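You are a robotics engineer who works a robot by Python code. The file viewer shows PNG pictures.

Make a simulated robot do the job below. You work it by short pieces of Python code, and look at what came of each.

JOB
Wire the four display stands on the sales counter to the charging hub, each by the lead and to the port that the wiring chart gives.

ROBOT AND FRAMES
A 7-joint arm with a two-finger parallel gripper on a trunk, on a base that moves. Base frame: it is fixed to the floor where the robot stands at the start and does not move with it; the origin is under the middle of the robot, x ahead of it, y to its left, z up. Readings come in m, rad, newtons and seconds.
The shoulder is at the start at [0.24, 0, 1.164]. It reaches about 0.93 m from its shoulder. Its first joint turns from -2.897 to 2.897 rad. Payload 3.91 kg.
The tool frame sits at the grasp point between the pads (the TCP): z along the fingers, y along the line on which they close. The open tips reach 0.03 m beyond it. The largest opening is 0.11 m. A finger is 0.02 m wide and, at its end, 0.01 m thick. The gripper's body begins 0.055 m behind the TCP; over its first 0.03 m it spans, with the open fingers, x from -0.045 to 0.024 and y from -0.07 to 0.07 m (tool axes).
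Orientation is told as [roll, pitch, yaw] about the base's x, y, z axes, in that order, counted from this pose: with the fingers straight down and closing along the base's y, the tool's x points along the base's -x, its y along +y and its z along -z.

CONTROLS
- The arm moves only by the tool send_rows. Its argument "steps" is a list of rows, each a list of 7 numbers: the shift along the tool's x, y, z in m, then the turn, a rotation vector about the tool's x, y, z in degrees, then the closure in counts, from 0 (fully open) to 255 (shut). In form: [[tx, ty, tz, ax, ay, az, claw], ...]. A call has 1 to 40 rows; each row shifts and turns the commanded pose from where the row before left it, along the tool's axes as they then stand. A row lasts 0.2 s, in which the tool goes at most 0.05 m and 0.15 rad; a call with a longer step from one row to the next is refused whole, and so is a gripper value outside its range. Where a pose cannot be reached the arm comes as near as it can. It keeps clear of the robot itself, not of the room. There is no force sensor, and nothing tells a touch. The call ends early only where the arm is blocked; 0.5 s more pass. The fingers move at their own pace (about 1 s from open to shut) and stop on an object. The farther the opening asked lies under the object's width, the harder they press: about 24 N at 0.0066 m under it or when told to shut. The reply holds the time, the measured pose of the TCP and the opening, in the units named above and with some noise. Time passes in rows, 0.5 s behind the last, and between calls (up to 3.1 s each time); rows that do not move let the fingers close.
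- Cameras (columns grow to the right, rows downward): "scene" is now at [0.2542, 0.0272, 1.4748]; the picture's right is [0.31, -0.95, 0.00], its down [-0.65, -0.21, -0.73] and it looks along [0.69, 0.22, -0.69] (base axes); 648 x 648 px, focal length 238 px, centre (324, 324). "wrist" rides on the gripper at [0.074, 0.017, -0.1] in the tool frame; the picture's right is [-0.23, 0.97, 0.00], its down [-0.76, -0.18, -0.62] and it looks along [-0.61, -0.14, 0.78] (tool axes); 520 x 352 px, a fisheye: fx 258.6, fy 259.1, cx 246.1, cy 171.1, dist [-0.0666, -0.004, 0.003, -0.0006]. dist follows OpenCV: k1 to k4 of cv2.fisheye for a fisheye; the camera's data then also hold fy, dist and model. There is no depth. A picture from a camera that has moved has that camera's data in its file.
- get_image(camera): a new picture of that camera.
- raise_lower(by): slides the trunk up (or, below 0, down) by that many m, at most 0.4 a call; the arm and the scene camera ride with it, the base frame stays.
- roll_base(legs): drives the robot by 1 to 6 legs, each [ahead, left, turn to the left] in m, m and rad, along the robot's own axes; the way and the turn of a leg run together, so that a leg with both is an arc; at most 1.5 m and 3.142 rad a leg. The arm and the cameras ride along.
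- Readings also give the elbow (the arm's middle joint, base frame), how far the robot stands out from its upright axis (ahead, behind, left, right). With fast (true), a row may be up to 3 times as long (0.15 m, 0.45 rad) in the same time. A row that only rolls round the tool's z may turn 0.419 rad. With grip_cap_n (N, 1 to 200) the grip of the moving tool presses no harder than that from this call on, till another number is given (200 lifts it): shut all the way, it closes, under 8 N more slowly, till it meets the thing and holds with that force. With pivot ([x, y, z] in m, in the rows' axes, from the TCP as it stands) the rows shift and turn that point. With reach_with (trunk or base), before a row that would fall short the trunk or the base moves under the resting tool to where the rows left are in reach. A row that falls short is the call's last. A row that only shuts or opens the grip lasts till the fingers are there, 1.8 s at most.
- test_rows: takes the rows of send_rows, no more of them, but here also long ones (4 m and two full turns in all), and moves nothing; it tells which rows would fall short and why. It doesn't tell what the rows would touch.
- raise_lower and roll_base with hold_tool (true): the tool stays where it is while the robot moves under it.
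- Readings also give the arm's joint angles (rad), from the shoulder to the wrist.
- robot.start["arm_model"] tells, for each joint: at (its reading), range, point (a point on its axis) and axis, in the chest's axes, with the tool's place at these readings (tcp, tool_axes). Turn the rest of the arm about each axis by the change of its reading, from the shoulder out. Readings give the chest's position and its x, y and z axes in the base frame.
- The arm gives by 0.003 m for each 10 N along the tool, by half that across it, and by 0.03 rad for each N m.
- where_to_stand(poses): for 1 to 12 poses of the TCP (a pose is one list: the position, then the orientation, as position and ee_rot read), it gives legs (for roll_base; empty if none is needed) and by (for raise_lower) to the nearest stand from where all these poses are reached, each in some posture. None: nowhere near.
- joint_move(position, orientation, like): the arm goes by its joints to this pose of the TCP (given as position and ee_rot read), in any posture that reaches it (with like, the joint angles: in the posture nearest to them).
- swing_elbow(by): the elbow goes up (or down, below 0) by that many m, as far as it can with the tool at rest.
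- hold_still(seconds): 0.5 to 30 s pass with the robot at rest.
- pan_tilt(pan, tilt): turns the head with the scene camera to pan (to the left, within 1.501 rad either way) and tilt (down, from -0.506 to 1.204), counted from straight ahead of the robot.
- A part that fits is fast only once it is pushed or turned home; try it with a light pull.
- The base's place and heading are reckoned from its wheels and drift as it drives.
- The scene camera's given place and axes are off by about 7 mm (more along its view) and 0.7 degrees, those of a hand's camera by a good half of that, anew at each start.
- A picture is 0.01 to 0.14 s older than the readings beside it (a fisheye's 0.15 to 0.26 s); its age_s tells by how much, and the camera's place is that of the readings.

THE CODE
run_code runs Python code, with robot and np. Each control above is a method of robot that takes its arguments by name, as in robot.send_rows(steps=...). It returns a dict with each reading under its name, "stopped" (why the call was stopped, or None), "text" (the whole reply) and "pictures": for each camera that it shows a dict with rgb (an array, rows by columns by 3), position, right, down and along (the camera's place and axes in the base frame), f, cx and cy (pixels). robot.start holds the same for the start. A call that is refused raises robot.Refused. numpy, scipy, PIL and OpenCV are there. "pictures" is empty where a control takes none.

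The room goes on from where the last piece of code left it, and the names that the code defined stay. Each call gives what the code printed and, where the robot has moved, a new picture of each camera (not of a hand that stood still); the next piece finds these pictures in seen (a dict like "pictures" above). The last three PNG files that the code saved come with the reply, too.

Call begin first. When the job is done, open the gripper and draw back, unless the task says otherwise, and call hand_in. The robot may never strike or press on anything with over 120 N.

Request:
begin()

```text
The code runs in /workdir/runs/start0.
t: 0.0
position: [0.5162, -0.13, 1.2044]
ee_rot: [-0.001, 0.0, 0.001]
finger_gap: 0.1098
joint angles: [1.562, 1.773, -0.911, 2.192, -0.984, 1.951, -2.327]
elbow: [0.271, -0.3495, 1.2591]
trunk travel left (down, up): [-0.679, 0.003]
robot x, y, heading: [0.0017, 0.0035, 0.0]
stands out: [0.568, 0.34, 0.34, 0.421]
chest position: [0.1406, -0.0003, 1.1638]
chest axes: [[1.0, 0.0, 0.0], [0.0, 1.0, 0.0], [0.0, 0.0, 1.0]]
head pan, tilt: [0.312, 0.757]
at 0 s; pictures: scene, wrist
```

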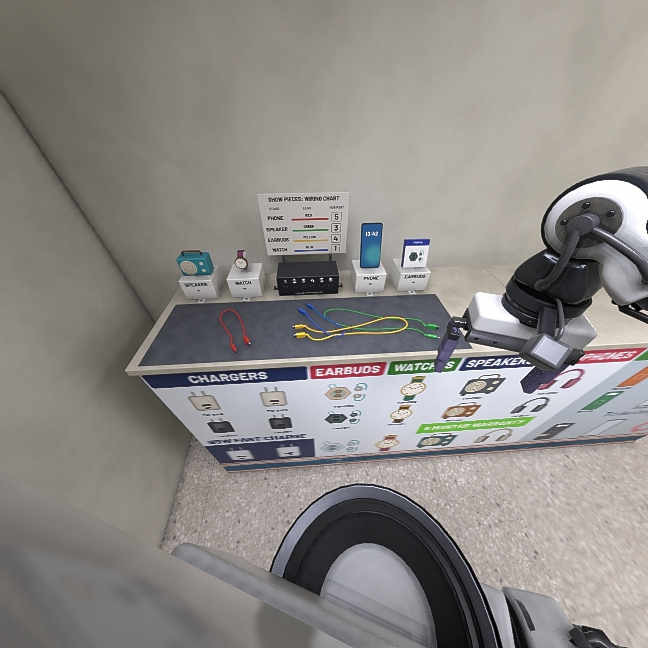

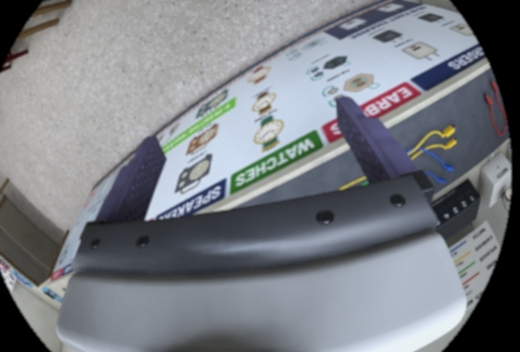

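```python
import numpy as np, cv2
from PIL import Image
print({k:v for k,v in robot.start.items() if k not in('pictures',)})
P=robot.start['pictures']
for c in P: print(c,{k:v for k,v in P[c].items() if k!='rgb'})
def crop(img,x0,y0,x1,y1,s,name):
    im=Image.fromarray(img[y0:y1,x0:x1]).resize(((x1-x0)*s,(y1-y0)*s),Image.BICUBIC); im.save(name)
crop(P['scene']['rgb'],160,180,460,380,4,'a.png')
```

```text
{'stopped': None, 'text': 't: 0.0\nposition: [0.5162, -0.13, 1.2044]\nee_rot: [-0.001, 0.0, 0.001]\nfinger_gap: 0.1098\njoint angles: [1.562, 1.773, -0.911, 2.192, -0.984, 1.951, -2.327]\nelbow: [0.271, -0.3495, 1.2591]\ntrunk travel left (down, up): [-0.679, 0.003]\nrobot x, y, heading: [0.0017, 0.0035, 0.0]\nstands out: [0.568, 0.34, 0.34, 0.421]\nchest position: [0.1406, -0.0003, 1.1638]\nchest axes: [[1.0, 0.0, 0.0], [0.0, 1.0, 0.0], [0.0, 0.0, 1.0]]\nhead pan, tilt: [0.312, 0.757]', 't': 0.0, 'position': [0.5162, -0.13, 1.2044], 'ee_rot': [-0.001, 0.0, 0.001], 'finger_gap': 0.1098, 'joint angles': [1.562, 1.773, -0.911, 2.192, -0.984, 1.951, -2.327], 'elbow': [0.271, -0.3495, 1.2591], 'trunk travel left (down, up)': [-0.679, 0.003], 'robot x, y, heading': [0.0017, 0.0035, 0.0], 'stands out': [0.568, 0.34, 0.34, 0.421], 'chest position': [0.1406, -0.0003, 1.1638], 'chest axes': [[1.0, 0.0, 0.0], [0.0, 1.0, 0.0], [0.0, 0.0, 1.0]], 'head pan, tilt': [0.312, 0.757], 'arm_model': {'at': [1.56207, 1.77308, -0.91019, 2.19161, -0.98506, 1.95198, -2.32617], 'range': [[-2.86234, 2.86234], [-1.15192, 2.16421], [-2.56563, 2.56563], [0.03491, 2.56563], [-2.86234, 2.86234], [-2.00713, 2.00713], [-3.00197, 3.00197]], 'point': [[0.1, 0.0, 0.1], [0.1, 0.0, 0.0], [0.1009, -0.1058, 0.0217], [0.1309, -0.348, 0.0936], [0.2207, -0.2956, 0.1545], [0.3764, -0.1302, 0.2456], [0.3764, -0.1302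, 0.1756]], 'axis': [[0.0, 0.0, -1.0], [-1.0, -0.0088, 0.0], [0.0086, -0.9796, 0.201], [-0.615, 0.1533, 0.7735], [0.6364, 0.6757, 0.372], [-0.728, 0.6856, 0.0], [0.0, 0.0, -1.0]], 'slides': [False, False, False, False, False, False, False], 'tcp': [0.3764, -0.1302, 0.0406], 'tool_axes': [[-1.0, 0.0, 0.0], [0.0, 1.0, 0.0], [0.0, 0.0, -1.0]]}}
scene {'position': array([0.2542, 0.0272, 1.4748]), 'right': array([ 0.3082, -0.9513,  0.    ]), 'down': array([-0.6539, -0.2118, -0.7263]), 'along': array([ 0.691 ,  0.2238, -0.6874]), 'f': 237.5, 'cx': 324.0, 'cy': 324.0, 'age_s': 0.034}
wrist {'position': array([ 0.4428, -0.1125,  1.3029]), 'right': array([2.267e-01, 9.739e-01, 7.000e-04]), 'down': array([ 0.7623, -0.1779,  0.6223]), 'along': array([ 0.6063, -0.1405, -0.7828]), 'f': 258.6, 'cx': 246.1, 'cy': 171.1, 'fy': 259.1, 'dist': array([-0.0666, -0.004 ,  0.003 , -0.0006]), 'model': 'fisheye', 'age_s': 0.246}
at 0 s; pictures: a.png
```

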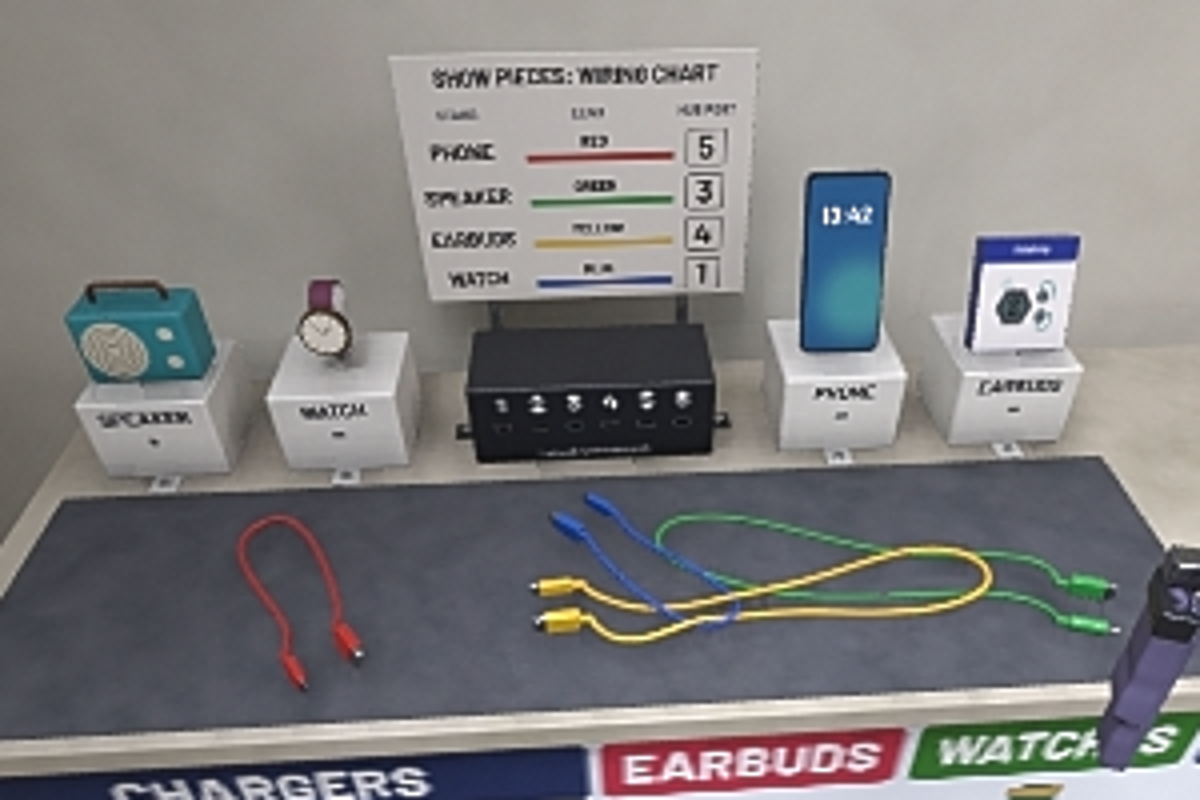

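```python
from scipy.spatial.transform import Rotation as Rot
def ray(cam,u,v):
    if cam.get('model')=='fisheye':
        K=np.array([[cam['f'],0,cam['cx']],[0,cam['fy'],cam['cy']],[0,0,1]])
        x=(u-cam['cx'])/cam['f']; y=(v-cam['cy'])/cam['fy']
        td=np.hypot(x,y); k=cam['dist']; th=td
        for i in range(20):
            f=th*(1+k[0]*th**2+k[1]*th**4+k[2]*th**6+k[3]*th**8)-td
            df=1+3*k[0]*th**2+5*k[1]*th**4+7*k[2]*th**6+9*k[3]*th**8
            th-=f/df
        s=np.sin(th)/max(td,1e-9)
        d=np.array([x*s,y*s,np.cos(th)])
    else:
        d=np.array([(u-cam['cx'])/cam['f'],(v-cam['cy'])/cam['f'],1.0])
    d=d[0]*np.array(cam['right'])+d[1]*np.array(cam['down'])+d[2]*np.array(cam['along'])
    return np.array(cam['position']),d/np.linalg.norm(d)
def proj(cam,p):
    p=np.atleast_2d(np.array(p,float))-cam['position']
    x=p@cam['right'];y=p@cam['down'];z=p@cam['along']
    if cam.get('model')=='fisheye':
        r=np.hypot(x,y);th=np.arctan2(r,z);k=cam['dist']
        td=th*(1+k[0]*th**2+k[1]*th**4+k[2]*th**6+k[3]*th**8)
        o=np.stack([cam['cx']+cam['f']*td*x/np.maximum(r,1e-12),cam['cy']+cam['fy']*td*y/np.maximum(r,1e-12)],1)
    else:
        o=np.stack([cam['cx']+cam['f']*x/z,cam['cy']+cam['f']*y/z],1)
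    return o if len(o)>1 else o[0]
def onz(cam,u,v,z):
    o,d=ray(cam,u,v); return o+d*(z-o[2])/d[2]
def tri(obs):
    A=np.zeros((3,3));b=np.zeros(3)
    for cam,u,v in obs:
        o,d=ray(cam,u,v);M=np.eye(3)-np.outer(d,d);A+=M;b+=M@o
    p=np.linalg.solve(A,b)
    return p,[np.round(proj(c,p)-[u,v],1) for c,u,v in obs]
np.set_printoptions(precision=4,suppress=True,linewidth=150)
S0=P['scene']
print('floor edge',onz(S0,228,472,0),onz(S0,640,438,0))
for z in (0.75,0.8,0.85,0.9,0.95):
    print(z,onz(S0,126,371,z),onz(S0,440,353,z),onz(S0,278,295,z),onz(S0,338,293,z),onz(S0,190,298,z),onz(S0,425,290,z))
```

```text
floor edge [0.4598 0.6434 0.    ] [ 1.3748 -1.6007  0.    ]
0.75 [0.5199 0.8774 0.75  ] [ 0.9656 -0.2219  0.75  ] [1.1151 0.5525 0.75  ] [1.226  0.2662 0.75  ] [0.9561 0.9616 0.75  ] [ 1.3918 -0.1597  0.75  ]
0.8 [0.5016 0.8188 0.8   ] [ 0.9165 -0.2047  0.8   ] [1.0557 0.5163 0.8   ] [1.1589 0.2497 0.8   ] [0.9077 0.8972 0.8   ] [ 1.3133 -0.1468  0.8   ]
0.85 [0.4832 0.7601 0.85  ] [ 0.8674 -0.1875  0.85  ] [0.9963 0.48   0.85  ] [1.0919 0.2332 0.85  ] [0.8593 0.8327 0.85  ] [ 1.2348 -0.1339  0.85  ]
0.9 [0.4649 0.7015 0.9   ] [ 0.8183 -0.1703  0.9   ] [0.9369 0.4438 0.9   ] [1.0249 0.2167 0.9   ] [0.8109 0.7683 0.9   ] [ 1.1563 -0.121   0.9   ]
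0.95 [0.4466 0.6428 0.95  ] [ 0.7693 -0.1531  0.95  ] [0.8776 0.4075 0.95  ] [0.9578 0.2002 0.95  ] [0.7624 0.7038 0.95  ] [ 1.0779 -0.1081  0.95  ]
at 0 s; pictures: none, as the robot has not moved
```

```python
r=robot.roll_base(legs=[[0,0,0.385],[0.2,-0.06,0]])
print(r['text'])
r=robot.pan_tilt(pan=0.0,tilt=0.75)
print(r['text'])
```

```text
t: 3.1
position: [0.7339, 0.0867, 1.2046]
ee_rot: [0.0, 0.0, 0.378]
finger_gap: 0.1098
joint angles: [1.562, 1.773, -0.911, 2.192, -0.984, 1.951, -2.327]
elbow: [0.5864, -0.209, 1.26]
trunk travel left (down, up): [-0.679, 0.003]
robot x, y, heading: [0.2068, 0.0183, 0.381]
stands out: [0.568, 0.34, 0.34, 0.421]
chest position: [0.3353, 0.0695, 1.1635]
chest axes: [[0.9295, 0.3689, -0.0007], [-0.3689, 0.9295, 0.0001], [0.0006, 0.0001, 1.0]]
head pan, tilt: [0.314, 0.757]
t: 4.3
position: [0.734, 0.0866, 1.205]
ee_rot: [0.0, 0.0, 0.378]
finger_gap: 0.1098
joint angles: [1.562, 1.773, -0.909, 2.192, -0.984, 1.951, -2.327]
elbow: [0.5864, -0.209, 1.26]
trunk travel left (down, up): [-0.679, 0.003]
robot x, y, heading: [0.2044, 0.0165, 0.384]
stands out: [0.568, 0.34, 0.34, 0.421]
chest position: [0.3353, 0.0694, 1.1636]
chest axes: [[0.9295, 0.3689, 0.0], [-0.3689, 0.9295, 0.0], [0.0, 0.0, 1.0]]
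head pan, tilt: [0.0, 0.752]
at 4 s; pictures: scene, wrist
```

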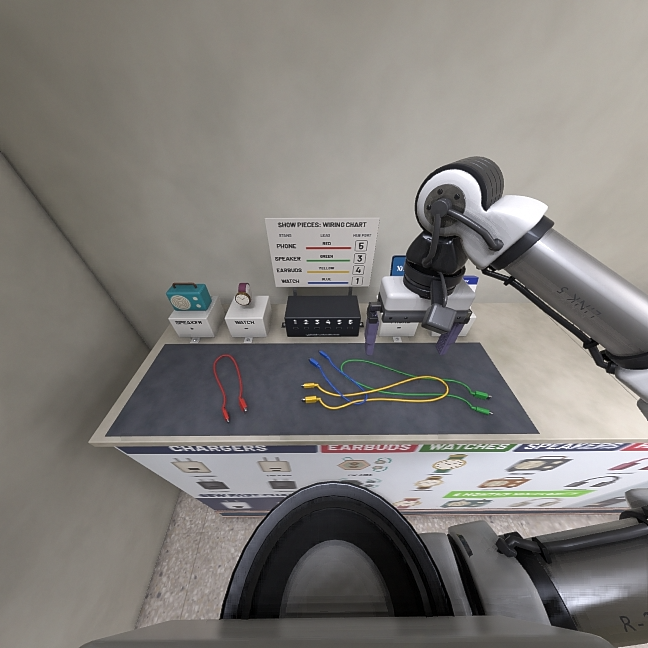

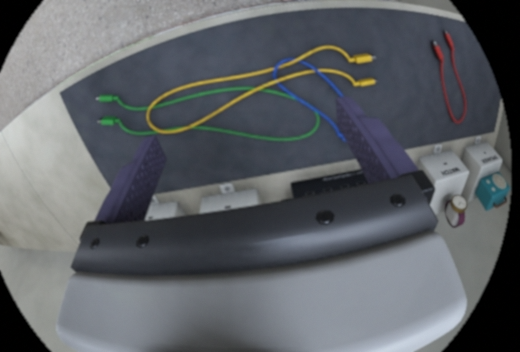

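```python
S1=seen['scene'];W1=seen['wrist']
crop(S1['rgb'],150,270,510,450,4,'a.png')
crop(W1['rgb'],50,0,520,230,3,'b.png')
print(tri([(S1,310,400),(W1,363,59)]))
print(tri([(S1,484,395),(W1,106,122)]))
print(tri([(S1,243,405),(W1,438,50)]))
print(tri([(S1,538,434),(W1,60,92)]))
print(tri([(S1,310,400),(S0,300,335)]))
```

```text
(array([0.7005, 0.2509, 0.962 ]), [array([-0.3, -0.5]), array([-0.6, -0.7])])
(array([ 0.8548, -0.1255,  0.9733]), [array([-0.7,  0.3]), array([-0.8,  0.6])])
(array([0.6295, 0.387 , 0.967 ]), [array([-0.1, -0.3]), array([-0.3, -0.4])])
(array([ 0.803 , -0.2277,  0.9648]), [array([-0.5,  0.3]), array([-0.4,  0.4])])
(array([0.6983, 0.2475, 0.9656]), [array([0.6, 0. ]), array([-0.5,  0. ])])
at 4 s; pictures: a.png, b.png
```

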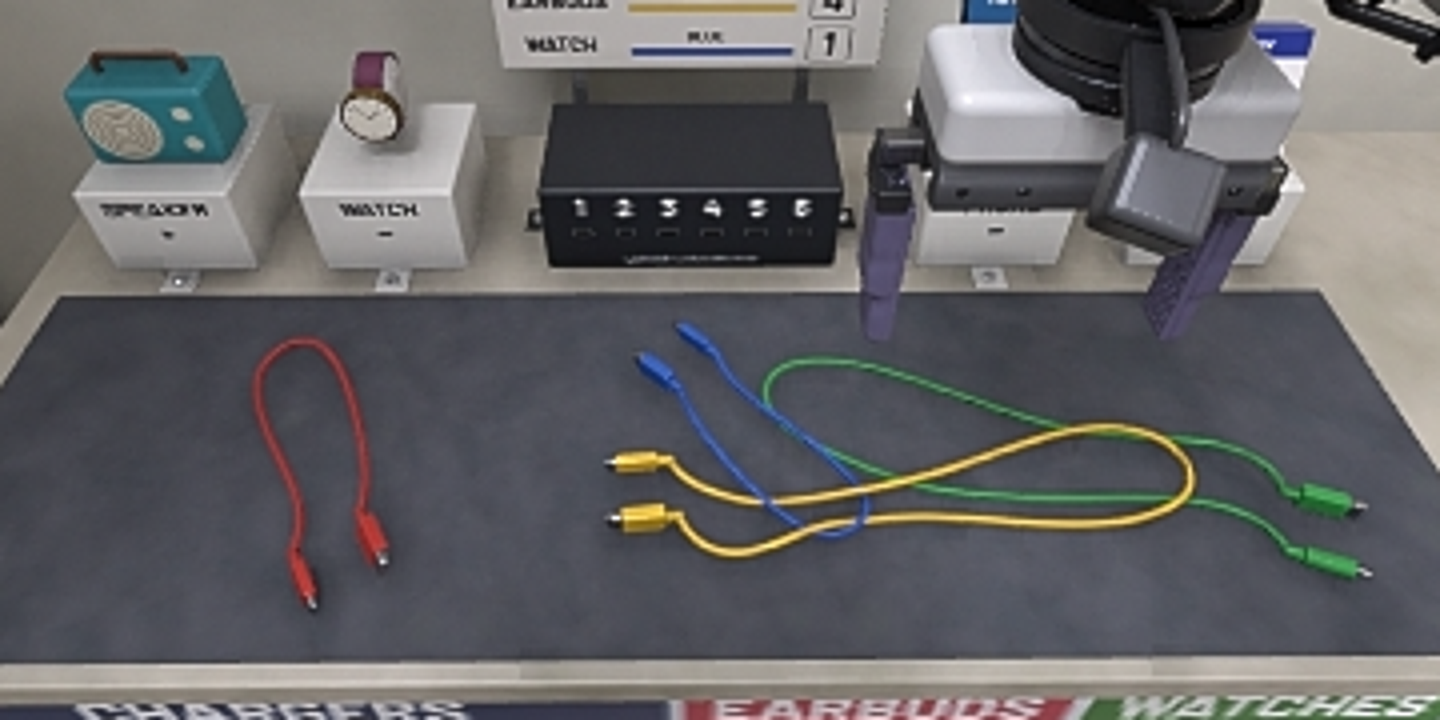

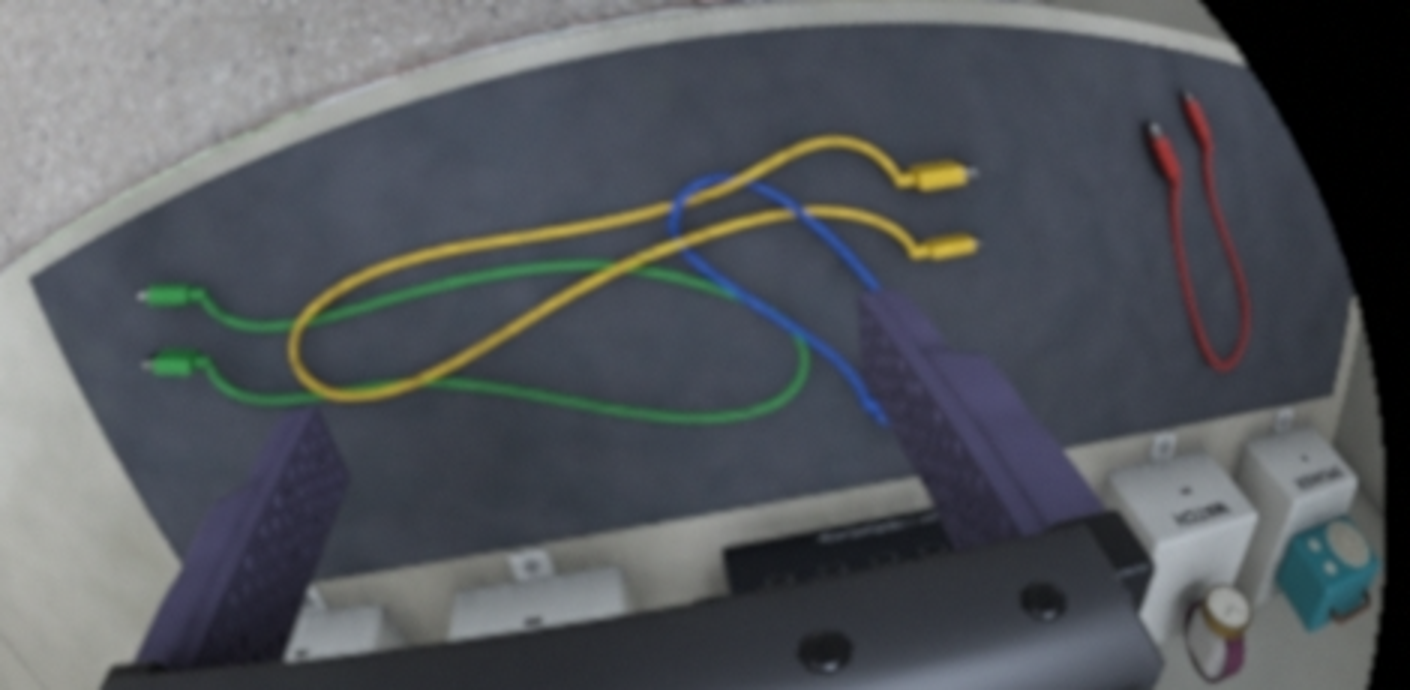

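```python
import pickle,os,time
HD=0.385; O=np.array([0.2054,0.017,0.0])
RC=Rot.from_euler('z',HD).as_matrix()
def toC(p): return (np.array(p)-O)@RC
def toB(p): return np.array(p)@RC.T+O
def camC(c):
    d=dict(c); d['position']=toC(c['position'])
    for k in('right','down','along'): d[k]=np.array(c[k])@RC
    return d
R0=np.diag([-1.,1,-1])
def poseC(r):
    return toC(r['position']), RC.T@Rot.from_euler('xyz',r['ee_rot']).as_matrix()@R0
def RT(yaw=0,tilt=0,roll=0):
    # counter frame; tilt>0: fingers point ahead ; roll about horizontal heading axis
    return Rot.from_euler('z',yaw,degrees=True).as_matrix()@Rot.from_euler('x',roll,degrees=True).as_matrix()@Rot.from_euler('y',-tilt,degrees=True).as_matrix()@R0
def eeB(R): return Rot.from_matrix(RC@R@R0).as_euler('xyz')
S1c=camC(S1);W1c=camC(W1)
def z4(x,y): return (150+x/4-0.5,270+y/4-0.5)
Z=0.96
for n,(x,y) in dict(spkL=(116,268),spkR=(255,268),watL=(330,268),watR=(468,268),hubL=(550,267),hubR=(835,266),phL=(918,264),phR=(1060,264),ebL=(1127,264),ebR=(1263,264),matL=(62,297),matR=(1320,291),edgeL=(0,660),edgeR=(1440,658)).items():
    print(n,onz(S1c,*z4(x,y),Z))
for n,(x,y) in dict(redA=(372,535),redC=(303,575),yA=(643,517),yC=(637,461),bA=(657,370),bC=(693,338),gA=(1325,498),gC=(1333,563)).items():
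    print(n,onz(S1c,*z4(x,y),Z+0.01))
print(poseC(r))
```

```text
spkL [0.7576 0.4331 0.96  ]
spkR [0.7568 0.3287 0.96  ]
watL [0.7564 0.2723 0.96  ]
watR [0.7557 0.1686 0.96  ]
hubL [0.7563 0.107  0.96  ]
hubR [ 0.7559 -0.1075  0.96  ]
phL [ 0.7575 -0.1704  0.96  ]
phR [ 0.7568 -0.2776  0.96  ]
ebL [ 0.7564 -0.3282  0.96  ]
ebR [ 0.7557 -0.4308  0.96  ]
matL [0.7284 0.4596 0.96  ]
matR [ 0.728  -0.4605  0.96  ]
edgeL [0.4691 0.3678 0.96  ]
edgeR [ 0.4648 -0.3964  0.96  ]
redA [0.5339 0.1843 0.97  ]
redC [0.5101 0.2168 0.97  ]
yA [0.5441 0.0292 0.97  ]
yC [0.5817 0.0342 0.97  ]
bA [0.6511 0.0237 0.97  ]
bC [ 0.6784 -0.0004  0.97  ]
gA [ 0.5536 -0.3741  0.97  ]
gC [ 0.5132 -0.3588  0.97  ]
(array([ 0.516, -0.134,  1.205]), array([[-1.   ,  0.007,  0.   ],
       [ 0.007,  1.   ,  0.   ],
       [ 0.   ,  0.   , -1.   ]]))
at 4 s; pictures: none, as the robot has not moved
```

```python
class St: pass
st=St(); st.r=r; st.claw=0; st.log=[]
def cur(): return poseC(st.r)
def mkrows(p0,R0_,way,claw=None,step=0.03,ang=0.11):
    rows=[];p=np.array(p0,float);R=R0_.copy()
    for w in way:
        p1=np.array(w[0],float);R1=w[1] if w[1] is not None else R
        c=w[2] if len(w)>2 else (st.claw if claw is None else claw)
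        rv=Rot.from_matrix(R.T@R1).as_rotvec()
        n=int(max(1,np.ceil(np.linalg.norm(p1-p)/step),np.ceil(np.linalg.norm(rv)/ang)))
        dp=(p1-p)/n;dR=Rot.from_rotvec(rv/n).as_matrix()
        for i in range(n):
            rows.append([float(x) for x in list(R.T@dp)+list(np.degrees(rv/n))]+[c])
            p=p+dp;R=R@dR
    return rows
def send(rows,**kw):
    for i in range(0,len(rows),40):
        r=robot.send_rows(steps=rows[i:i+40],**kw); st.r=r; st.claw=rows[i:i+40][-1][6]
        if r['stopped']:
            print('STOPPED',r['stopped']); print(r['text']); return False
    return True
def show():
    p,R=cur(); e=Rot.from_matrix(R@R0).as_euler('xyz',degrees=True)
    print('p',p,'roll,tilt,yaw',np.round([e[0],-e[1],e[2]],2),'gap',st.r['finger_gap'],'q',st.r['joint angles'],'elb',np.round(toC(st.r['elbow']),3),'t',st.r['t'])
def go(*way,step=0.03,ang=0.11,quiet=False,**kw):
    p,R=cur(); ok=send(mkrows(p,R,way,step=step,ang=ang),**kw)
    if not quiet: show()
    return ok
def test(*way):
    p,R=cur(); rows=mkrows(p,R,way,step=0.1,ang=0.3)
    t=robot.test_rows(steps=rows); print(t['text'])
def snap(cam='wrist'):
    r=robot.get_image(camera=cam); c=camC(r['pictures'][cam]); 
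    if 'position' in r:
        c['tp'],c['tR']=poseC(r); c['gap']=r['finger_gap']; c['r']={k:v for k,v in r.items() if k!='pictures'}
    st.log.append(c); c['id']=len(st.log)-1
    return c
test(([0.62,0.0,1.08],RT(0,40)))
go(([0.62,0.0,1.08],RT(0,40)))
print(st.r.keys(), st.r['pictures'].keys())
g=robot.get_image(camera='wrist'); print(g['text'])
```

```text
would fall short: row 3 (row 3: joint 4 at its end (1 is at the shoulder); short by 0.039 m and 0.14 rad; the last pose is in reach with the trunk moved by -0.05 m; with reach_with the robot looks for a place from which the rows are in reach)
p [ 0.6075 -0.0178  1.0999] roll,tilt,yaw [ 0.11 33.8   0.11] gap 0.1098 q [1.414, 1.801, -1.225, 2.564, -1.712, 1.347, -1.894] elb [ 0.326 -0.338  1.26 ] t 6.4
dict_keys(['stopped', 'text', 't', 'position', 'ee_rot', 'finger_gap', 'joint angles', 'elbow', 'out of reach, approached as far as the arm can', "joints allow a turn about the tool's z of", 'trunk travel left (down, up)', 'robot x, y, heading', 'stands out', 'chest position', 'chest axes', 'head pan, tilt', 'pictures']) dict_keys([])
taken
at 6 s; pictures: scene, wrist
```

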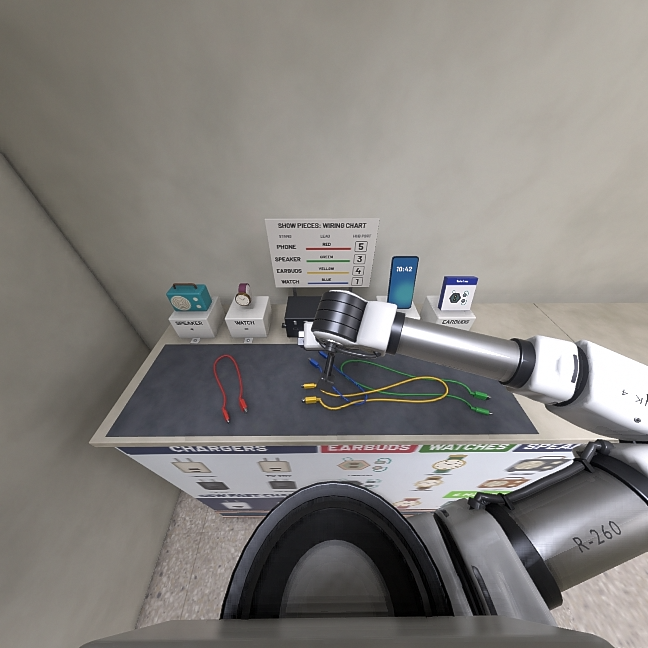

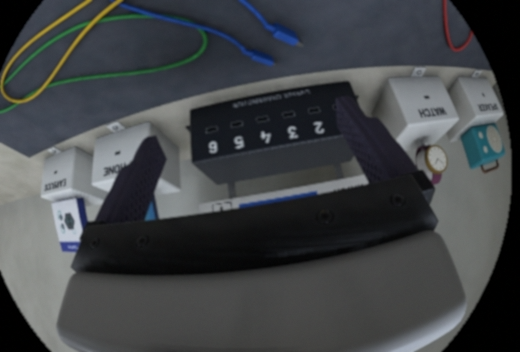

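```python
# nominal camera in tool
W0=P['wrist']; Rt0=Rot.from_euler('xyz',robot.start['ee_rot']).as_matrix()@R0
print((W0['position']-robot.start['position'])@Rt0, np.array([W0['right'],W0['down'],W0['along']])@Rt0)
def snap(cam='wrist'):
    r=robot.get_image(camera=cam); c=camC(r['pictures'][cam]); 
    c['tp'],c['tR']=cur(); c['gap']=st.r['finger_gap']; c['q']=st.r['joint angles']; c['cam']=cam
    st.log.append(c); c['id']=len(st.log)-1
    return c
def view(c,center,fov,size=800,up=(0,0,1),name=None):
    # virtual pinhole looking at 3D point
    a=np.array(center,float)-c['position'];a/=np.linalg.norm(a)
    rt=np.cross(a,up);rt/=np.linalg.norm(rt);dn=np.cross(a,rt)
    if np.isscalar(size): size=(size,size)
    f=size[0]/2/np.tan(np.radians(fov/2))
    uu,vv=np.meshgrid(np.arange(size[0]),np.arange(size[1]))
    d=((uu-size[0]/2)[...,None]*rt+(vv-size[1]/2)[...,None]*dn)/f+a
    m=proj(c,d.reshape(-1,3)+c['position']).reshape(size[1],size[0],2).astype(np.float32)
    im=cv2.remap(c['rgb'],m[...,0],m[...,1],cv2.INTER_CUBIC)
    if name: Image.fromarray(im).save(name)
    return dict(rgb=im,position=c['position'],right=rt,down=dn,along=a,f=f,cx=size[0]/2,cy=size[1]/2)
def gam(im,g=0.6): return (255*(im/255.)**g).astype(np.uint8)
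go(([0.66,0.0,1.07],RT(0,35)),([0.71,0.0,1.03],RT(0,40)))
c=snap(); v=view(c,[0.756,0,1.0],70,(1400,700)); Image.fromarray(gam(v['rgb'])).save('a.png')
print((c['position']-c['tp'])@c['tR'], np.array([c['right'],c['down'],c['along']])@c['tR'])
```

```text
[ 0.0734  0.0175 -0.0985] [[-0.2277  0.9737 -0.0017]
 [-0.7621 -0.1793 -0.6221]
 [-0.6062 -0.1403  0.7829]]
p [ 0.709  -0.0004  1.0293] roll,tilt,yaw [-0.06 39.88 -0.  ] gap 0.1098 q [1.178, 1.737, -1.571, 2.365, -2.133, 1.229, -1.808] elb [ 0.403 -0.315  1.225] t 8.1
[ 0.0737  0.0172 -0.0991] [[-0.2267  0.974  -0.0005]
 [-0.7618 -0.1776 -0.6229]
 [-0.6069 -0.1407  0.7823]]
at 8 s; pictures: scene, wrist, a.png
```

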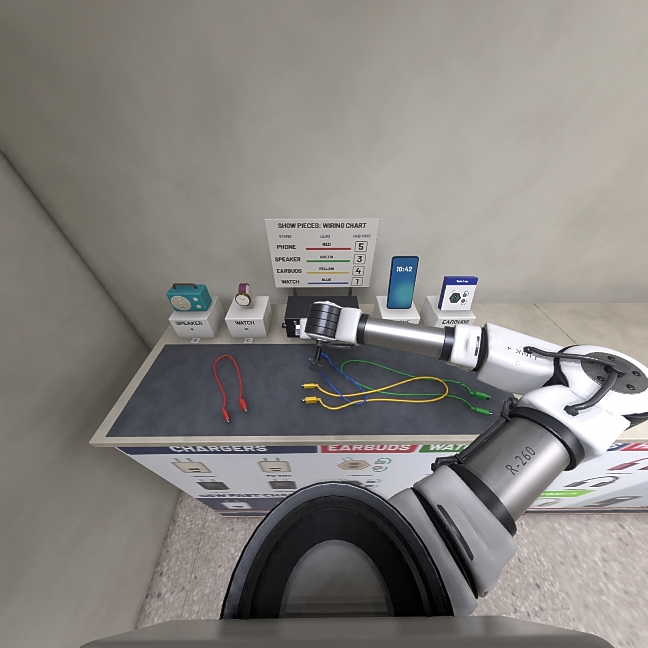

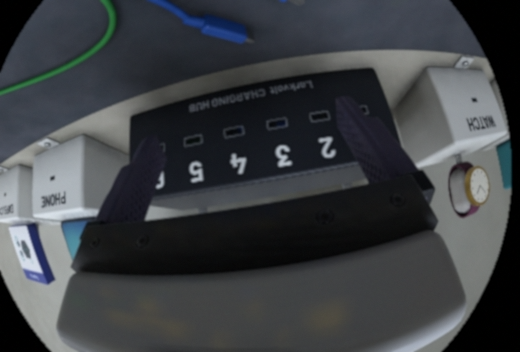

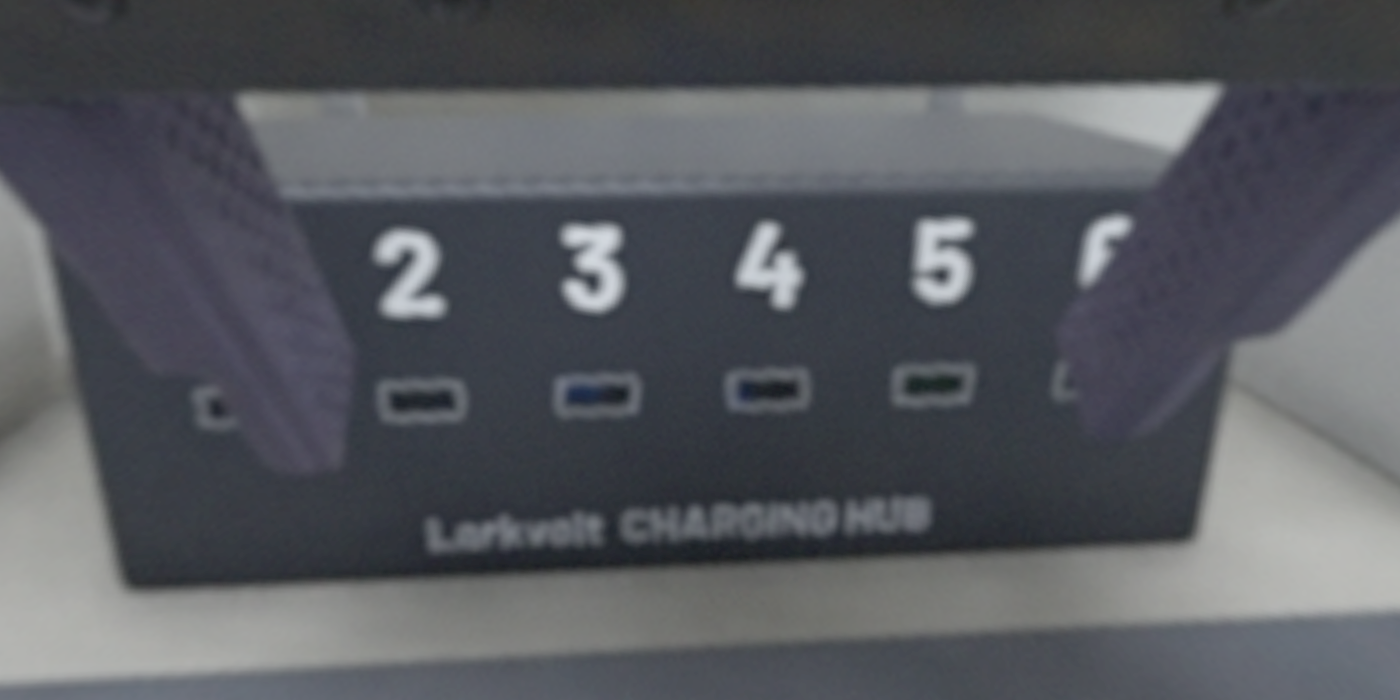

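```python
for i in range(6):
    st.r=robot.hold_still(seconds=0.5); c=snap()
    print(st.r['position'],st.r['ee_rot'],st.r['finger_gap'],np.round(c['position'],5),np.round(c['along'],5),c['age_s'], st.r['chest position'])
print(st.r['text'])
```

```text
[0.8624, 0.2827, 1.0294] [-0.002, -0.698, 0.383] 0.1098 [0.5887 0.0168 1.0581] [ 0.9671 -0.1417 -0.2113] 0.225 [0.3355, 0.0694, 1.1667]
[0.8625, 0.2827, 1.0294] [-0.002, -0.698, 0.383] 0.1098 [0.5887 0.0168 1.0581] [ 0.9671 -0.1417 -0.2114] 0.236 [0.3355, 0.0694, 1.1667]
[0.8624, 0.2827, 1.0294] [-0.002, -0.698, 0.383] 0.1098 [0.5887 0.0168 1.0581] [ 0.9671 -0.1417 -0.2114] 0.247 [0.3355, 0.0694, 1.1667]
[0.8624, 0.2827, 1.0294] [-0.002, -0.698, 0.383] 0.1098 [0.5887 0.0168 1.0581] [ 0.9671 -0.1417 -0.2115] 0.224 [0.3355, 0.0694, 1.1667]
[0.8625, 0.2827, 1.0294] [-0.002, -0.698, 0.383] 0.1098 [0.5887 0.0168 1.0581] [ 0.9671 -0.1417 -0.2114] 0.234 [0.3355, 0.0694, 1.1667]
[0.8624, 0.2827, 1.0294] [-0.002, -0.698, 0.383] 0.1098 [0.5887 0.0168 1.0581] [ 0.9671 -0.1417 -0.2114] 0.245 [0.3355, 0.0694, 1.1667]
t: 11.1
position: [0.8624, 0.2827, 1.0294]
ee_rot: [-0.002, -0.698, 0.383]
finger_gap: 0.1098
joint angles: [1.178, 1.737, -1.569, 2.365, -2.131, 1.229, -1.808]
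elbow: [0.7007, -0.124, 1.2228]
trunk travel left (down, up): [-0.679, 0.003]
robot x, y, heading: [0.2044, 0.0165, 0.384]
stands out: [0.736, 0.34, 0.34, 0.382]
chest position: [0.3355, 0.0694, 1.1667]
chest axes: [[0.9295, 0.3689, 0.0], [-0.3689, 0.9295, 0.0], [0.0, 0.0, 1.0]]
head pan, tilt: [0.0, 0.752]
at 11 s; pictures: scene, wrist
```

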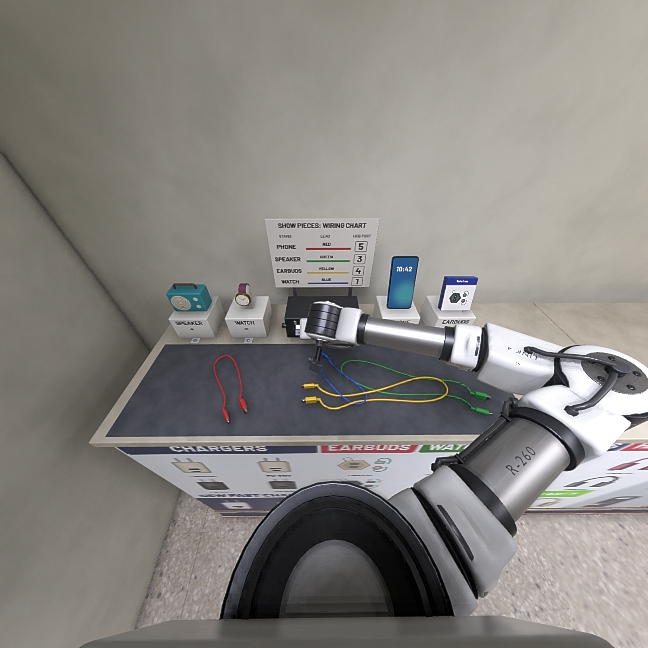

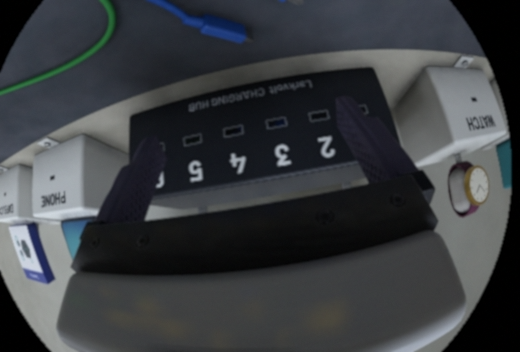

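```python
def shot():
    st.r=robot.hold_still(seconds=0.5); return snap()
cal=[c]
poses=[([0.70,0.035,1.03],RT(0,25)),([0.70,-0.035,1.04],RT(0,15)),([0.68,-0.05,1.05],RT(25,30)),([0.66,-0.08,1.06],RT(40,35)),
([0.68,0.0,1.07],RT(0,35,20)),([0.68,0.0,1.07],RT(0,35,-20)),([0.68,0.05,1.05],RT(-25,30)),([0.66,0.08,1.06],RT(-40,35)),
([0.69,0.0,1.10],RT(0,30)),([0.71,0.0,1.05],RT(0,50)),([0.64,0.0,1.04],RT(0,25)),([0.71,0.0,1.02],RT(0,20))]
for p,R in poses:
    if not go((p,R)): break
    cal.append(shot())
def sheet(cs,name,ncol=3,g=0.7):
    ims=[gam(x['rgb'],g) for x in cs]
    while len(ims)%ncol: ims.append(np.zeros_like(ims[0]))
    Image.fromarray(np.vstack([np.hstack(ims[i:i+ncol]) for i in range(0,len(ims),ncol)])).save(name)
sheet(cal[1:],'a.png')
```

```text
p [0.699  0.0332 1.0265] roll,tilt,yaw [-0.06 24.92 -0.17] gap 0.1098 q [1.035, 1.772, -1.522, 2.239, -1.798, 1.337, -1.878] elb [ 0.448 -0.291  1.236] t 12.1
p [ 0.698  -0.0333  1.0415] roll,tilt,yaw [ 0.23 15.01 -0.06] gap 0.1098 q [1.159, 1.775, -1.475, 2.121, -1.562, 1.391, -2.161] elb [ 0.415 -0.307  1.242] t 13.8
p [ 0.6809 -0.0497  1.0526] roll,tilt,yaw [-0.4  30.14 25.44] gap 0.1098 q [1.395, 1.632, -1.4, 2.274, -1.653, 1.192, -2.663] elb [ 0.337 -0.349  1.19 ] t 15.7
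p [ 0.6628 -0.0738  1.058 ] roll,tilt,yaw [ 0.17 34.15 36.15] gap 0.1098 q [1.475, 1.354, -1.264, 2.278, -1.614, 1.353, -3.011] elb [ 0.303 -0.349  1.095] t 17.3
p [ 0.6806 -0.0009  1.0714] roll,tilt,yaw [ 24.24  32.49 -13.87] gap 0.1098 q [1.29, 1.361, -1.257, 2.374, -1.873, 1.354, -1.998] elb [ 0.368 -0.331  1.097] t 19.7
p [0.6777 0.0003 1.0697] roll,tilt,yaw [-23.89  32.66  13.41] gap 0.1098 q [1.025, 1.733, -1.417, 2.381, -2.025, 1.714, -1.941] elb [ 0.456 -0.286  1.227] t 22.1
p [0.6814 0.0485 1.0489] roll,tilt,yaw [ -0.29  30.02 -24.81] gap 0.1098 q [0.885, 1.721, -1.456, 2.276, -1.89, 1.693, -1.344] elb [ 0.49  -0.252  1.224] t 24.2
p [0.6612 0.0818 1.062 ] roll,tilt,yaw [  0.23  35.12 -40.16] gap 0.1098 q [0.707, 1.878, -1.515, 2.26, -1.785, 1.796, -0.929] elb [ 0.524 -0.199  1.274] t 25.9
p [ 0.6904 -0.      1.0987] roll,tilt,yaw [-0.06 30.02  0.17] gap 0.1098 q [1.169, 1.768, -1.316, 2.278, -1.733, 1.412, -1.986] elb [ 0.407 -0.311  1.243] t 28.3
p [0.7087 0.0003 1.0491] roll,tilt,yaw [ 0.23 49.85 -0.11] gap 0.1098 q [1.215, 1.653, -1.539, 2.442, -2.342, 1.274, -1.768] elb [ 0.395 -0.324  1.196] t 30.1
p [0.6417 0.0019 1.0424] roll,tilt,yaw [-0.23 25.15 -0.17] gap 0.1098 q [1.215, 1.724, -1.426, 2.423, -1.778, 1.403, -1.892] elb [ 0.397 -0.325  1.227] t 31.8
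p [ 0.7095 -0.0024  1.0191] roll,tilt,yaw [ 0.4  19.88  0.4 ] gap 0.1098 q [1.087, 1.696, -1.504, 2.157, -1.73, 1.386, -2.053] elb [ 0.437 -0.304  1.21 ] t 33.4
at 34 s; pictures: scene, wrist, a.png
```

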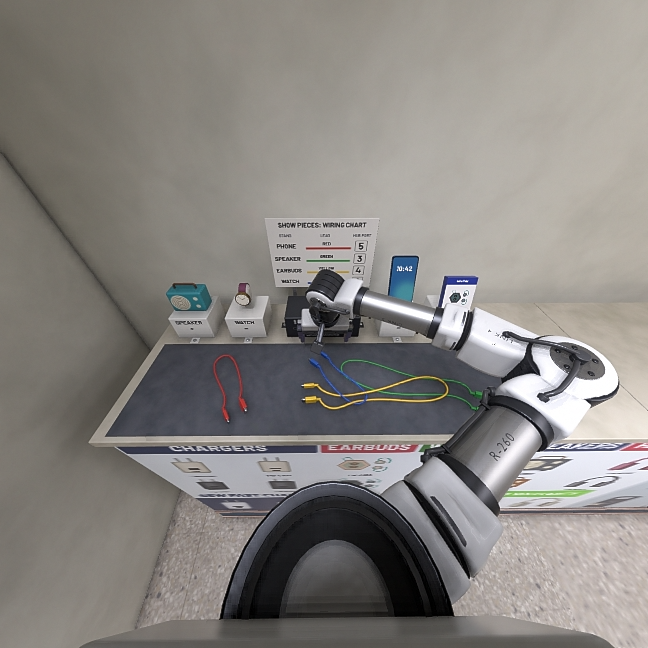

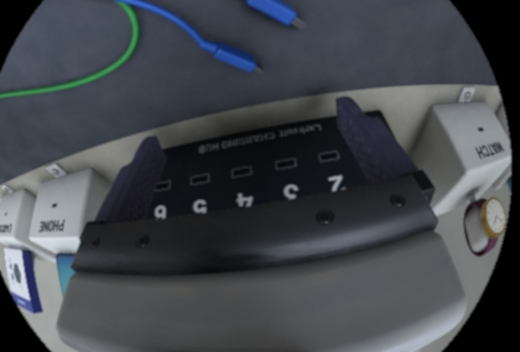

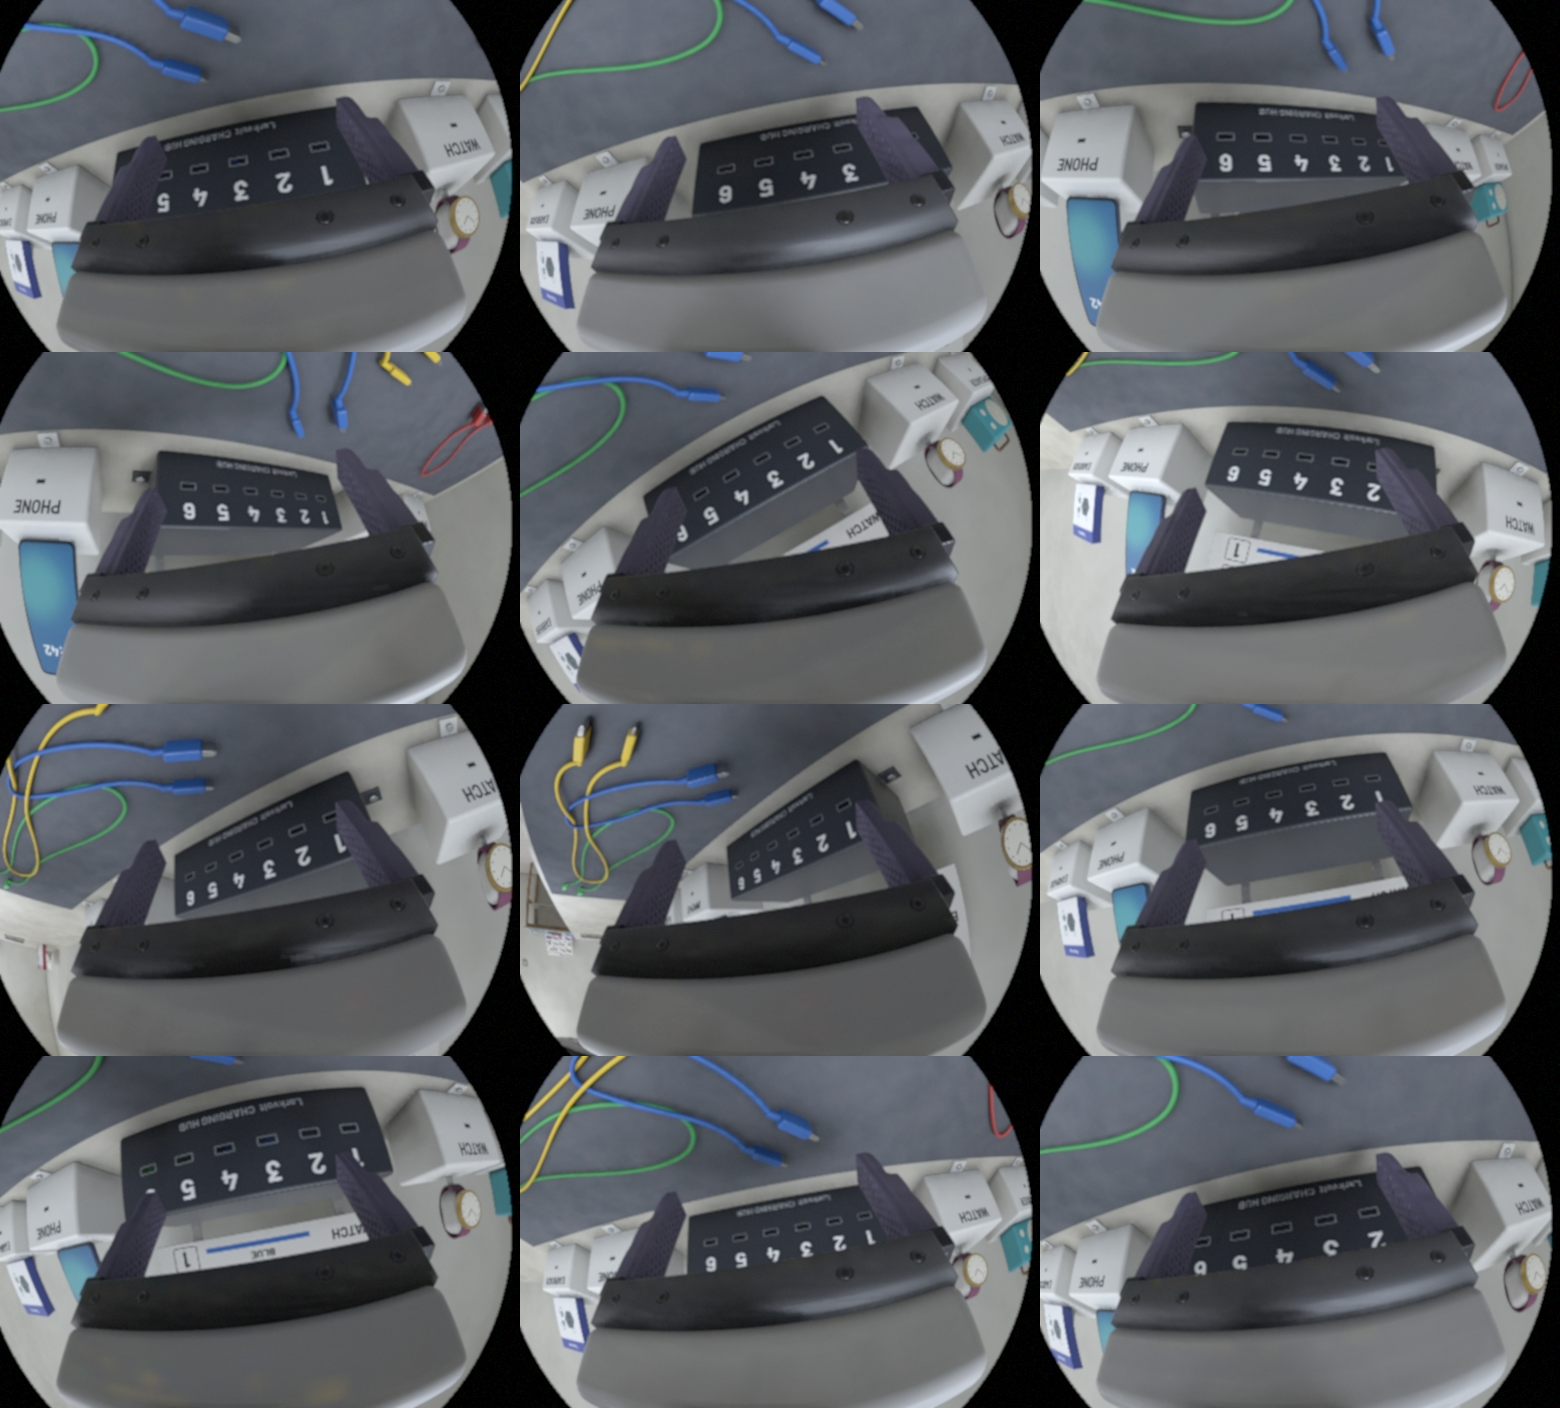

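```python
# gripper mask (open)
MO=np.zeros((352,520),np.uint8)
cv2.fillPoly(MO,[np.array([(92,222),(128,165),(146,136),(158,134),(168,152),(148,220),(250,203),(368,183),(336,130),(334,96),(352,94),(366,114),(384,121),(416,170),(434,172),(442,230),(470,310),(470,351),(50,351),(70,265),(78,222)])],255)
MO=cv2.dilate(MO,np.ones((5,5),np.uint8))
yy,xx=np.mgrid[:352,:520]; MO[np.hypot(xx-246,yy-171)>258]=255
dcam=np.zeros(6)
def fix(c,d=None):
    d=dcam if d is None else d
    if c.get('cam')!='wrist': return c
    A=np.array([c['right'],c['down'],c['along']]).T
    u,s,vt=np.linalg.svd(A);A=u@vt
    A2=A@Rot.from_rotvec(d[3:6]).as_matrix()
    o=dict(c);o['position']=c['position']+A@d[:3];o['right'],o['down'],o['along']=A2.T;o['cam']='fixed'
    return o
def ortho(c,org,ex,ey,nx,ny,res,mask=None):
    uu,vv=np.meshgrid(np.arange(nx),np.arange(ny))
    pts=np.array(org)+uu[...,None]*res*np.array(ex)+vv[...,None]*res*np.array(ey)
    m=proj(c,pts.reshape(-1,3)).reshape(ny,nx,2).astype(np.float32)
    im=cv2.remap(c['rgb'],m[...,0],m[...,1],cv2.INTER_CUBIC)
    if mask is None: return im
    return im,cv2.remap(mask,m[...,0],m[...,1],cv2.INTER_NEAREST,borderValue=255)
ims=[]
for c in cal:
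    im,mk=ortho(fix(c),[0.756,0.125,1.045],[0,-1,0],[0,0,-1],500,190,0.0005,MO); im=gam(im).copy(); im[mk>0]//=2; ims.append(im)
while len(ims)%3: ims.append(ims[0]*0)
Image.fromarray(np.vstack([np.hstack(ims[i:i+3]) for i in range(0,len(ims),3)])).save('a.png')
```

```text
at 34 s; pictures: a.png
```

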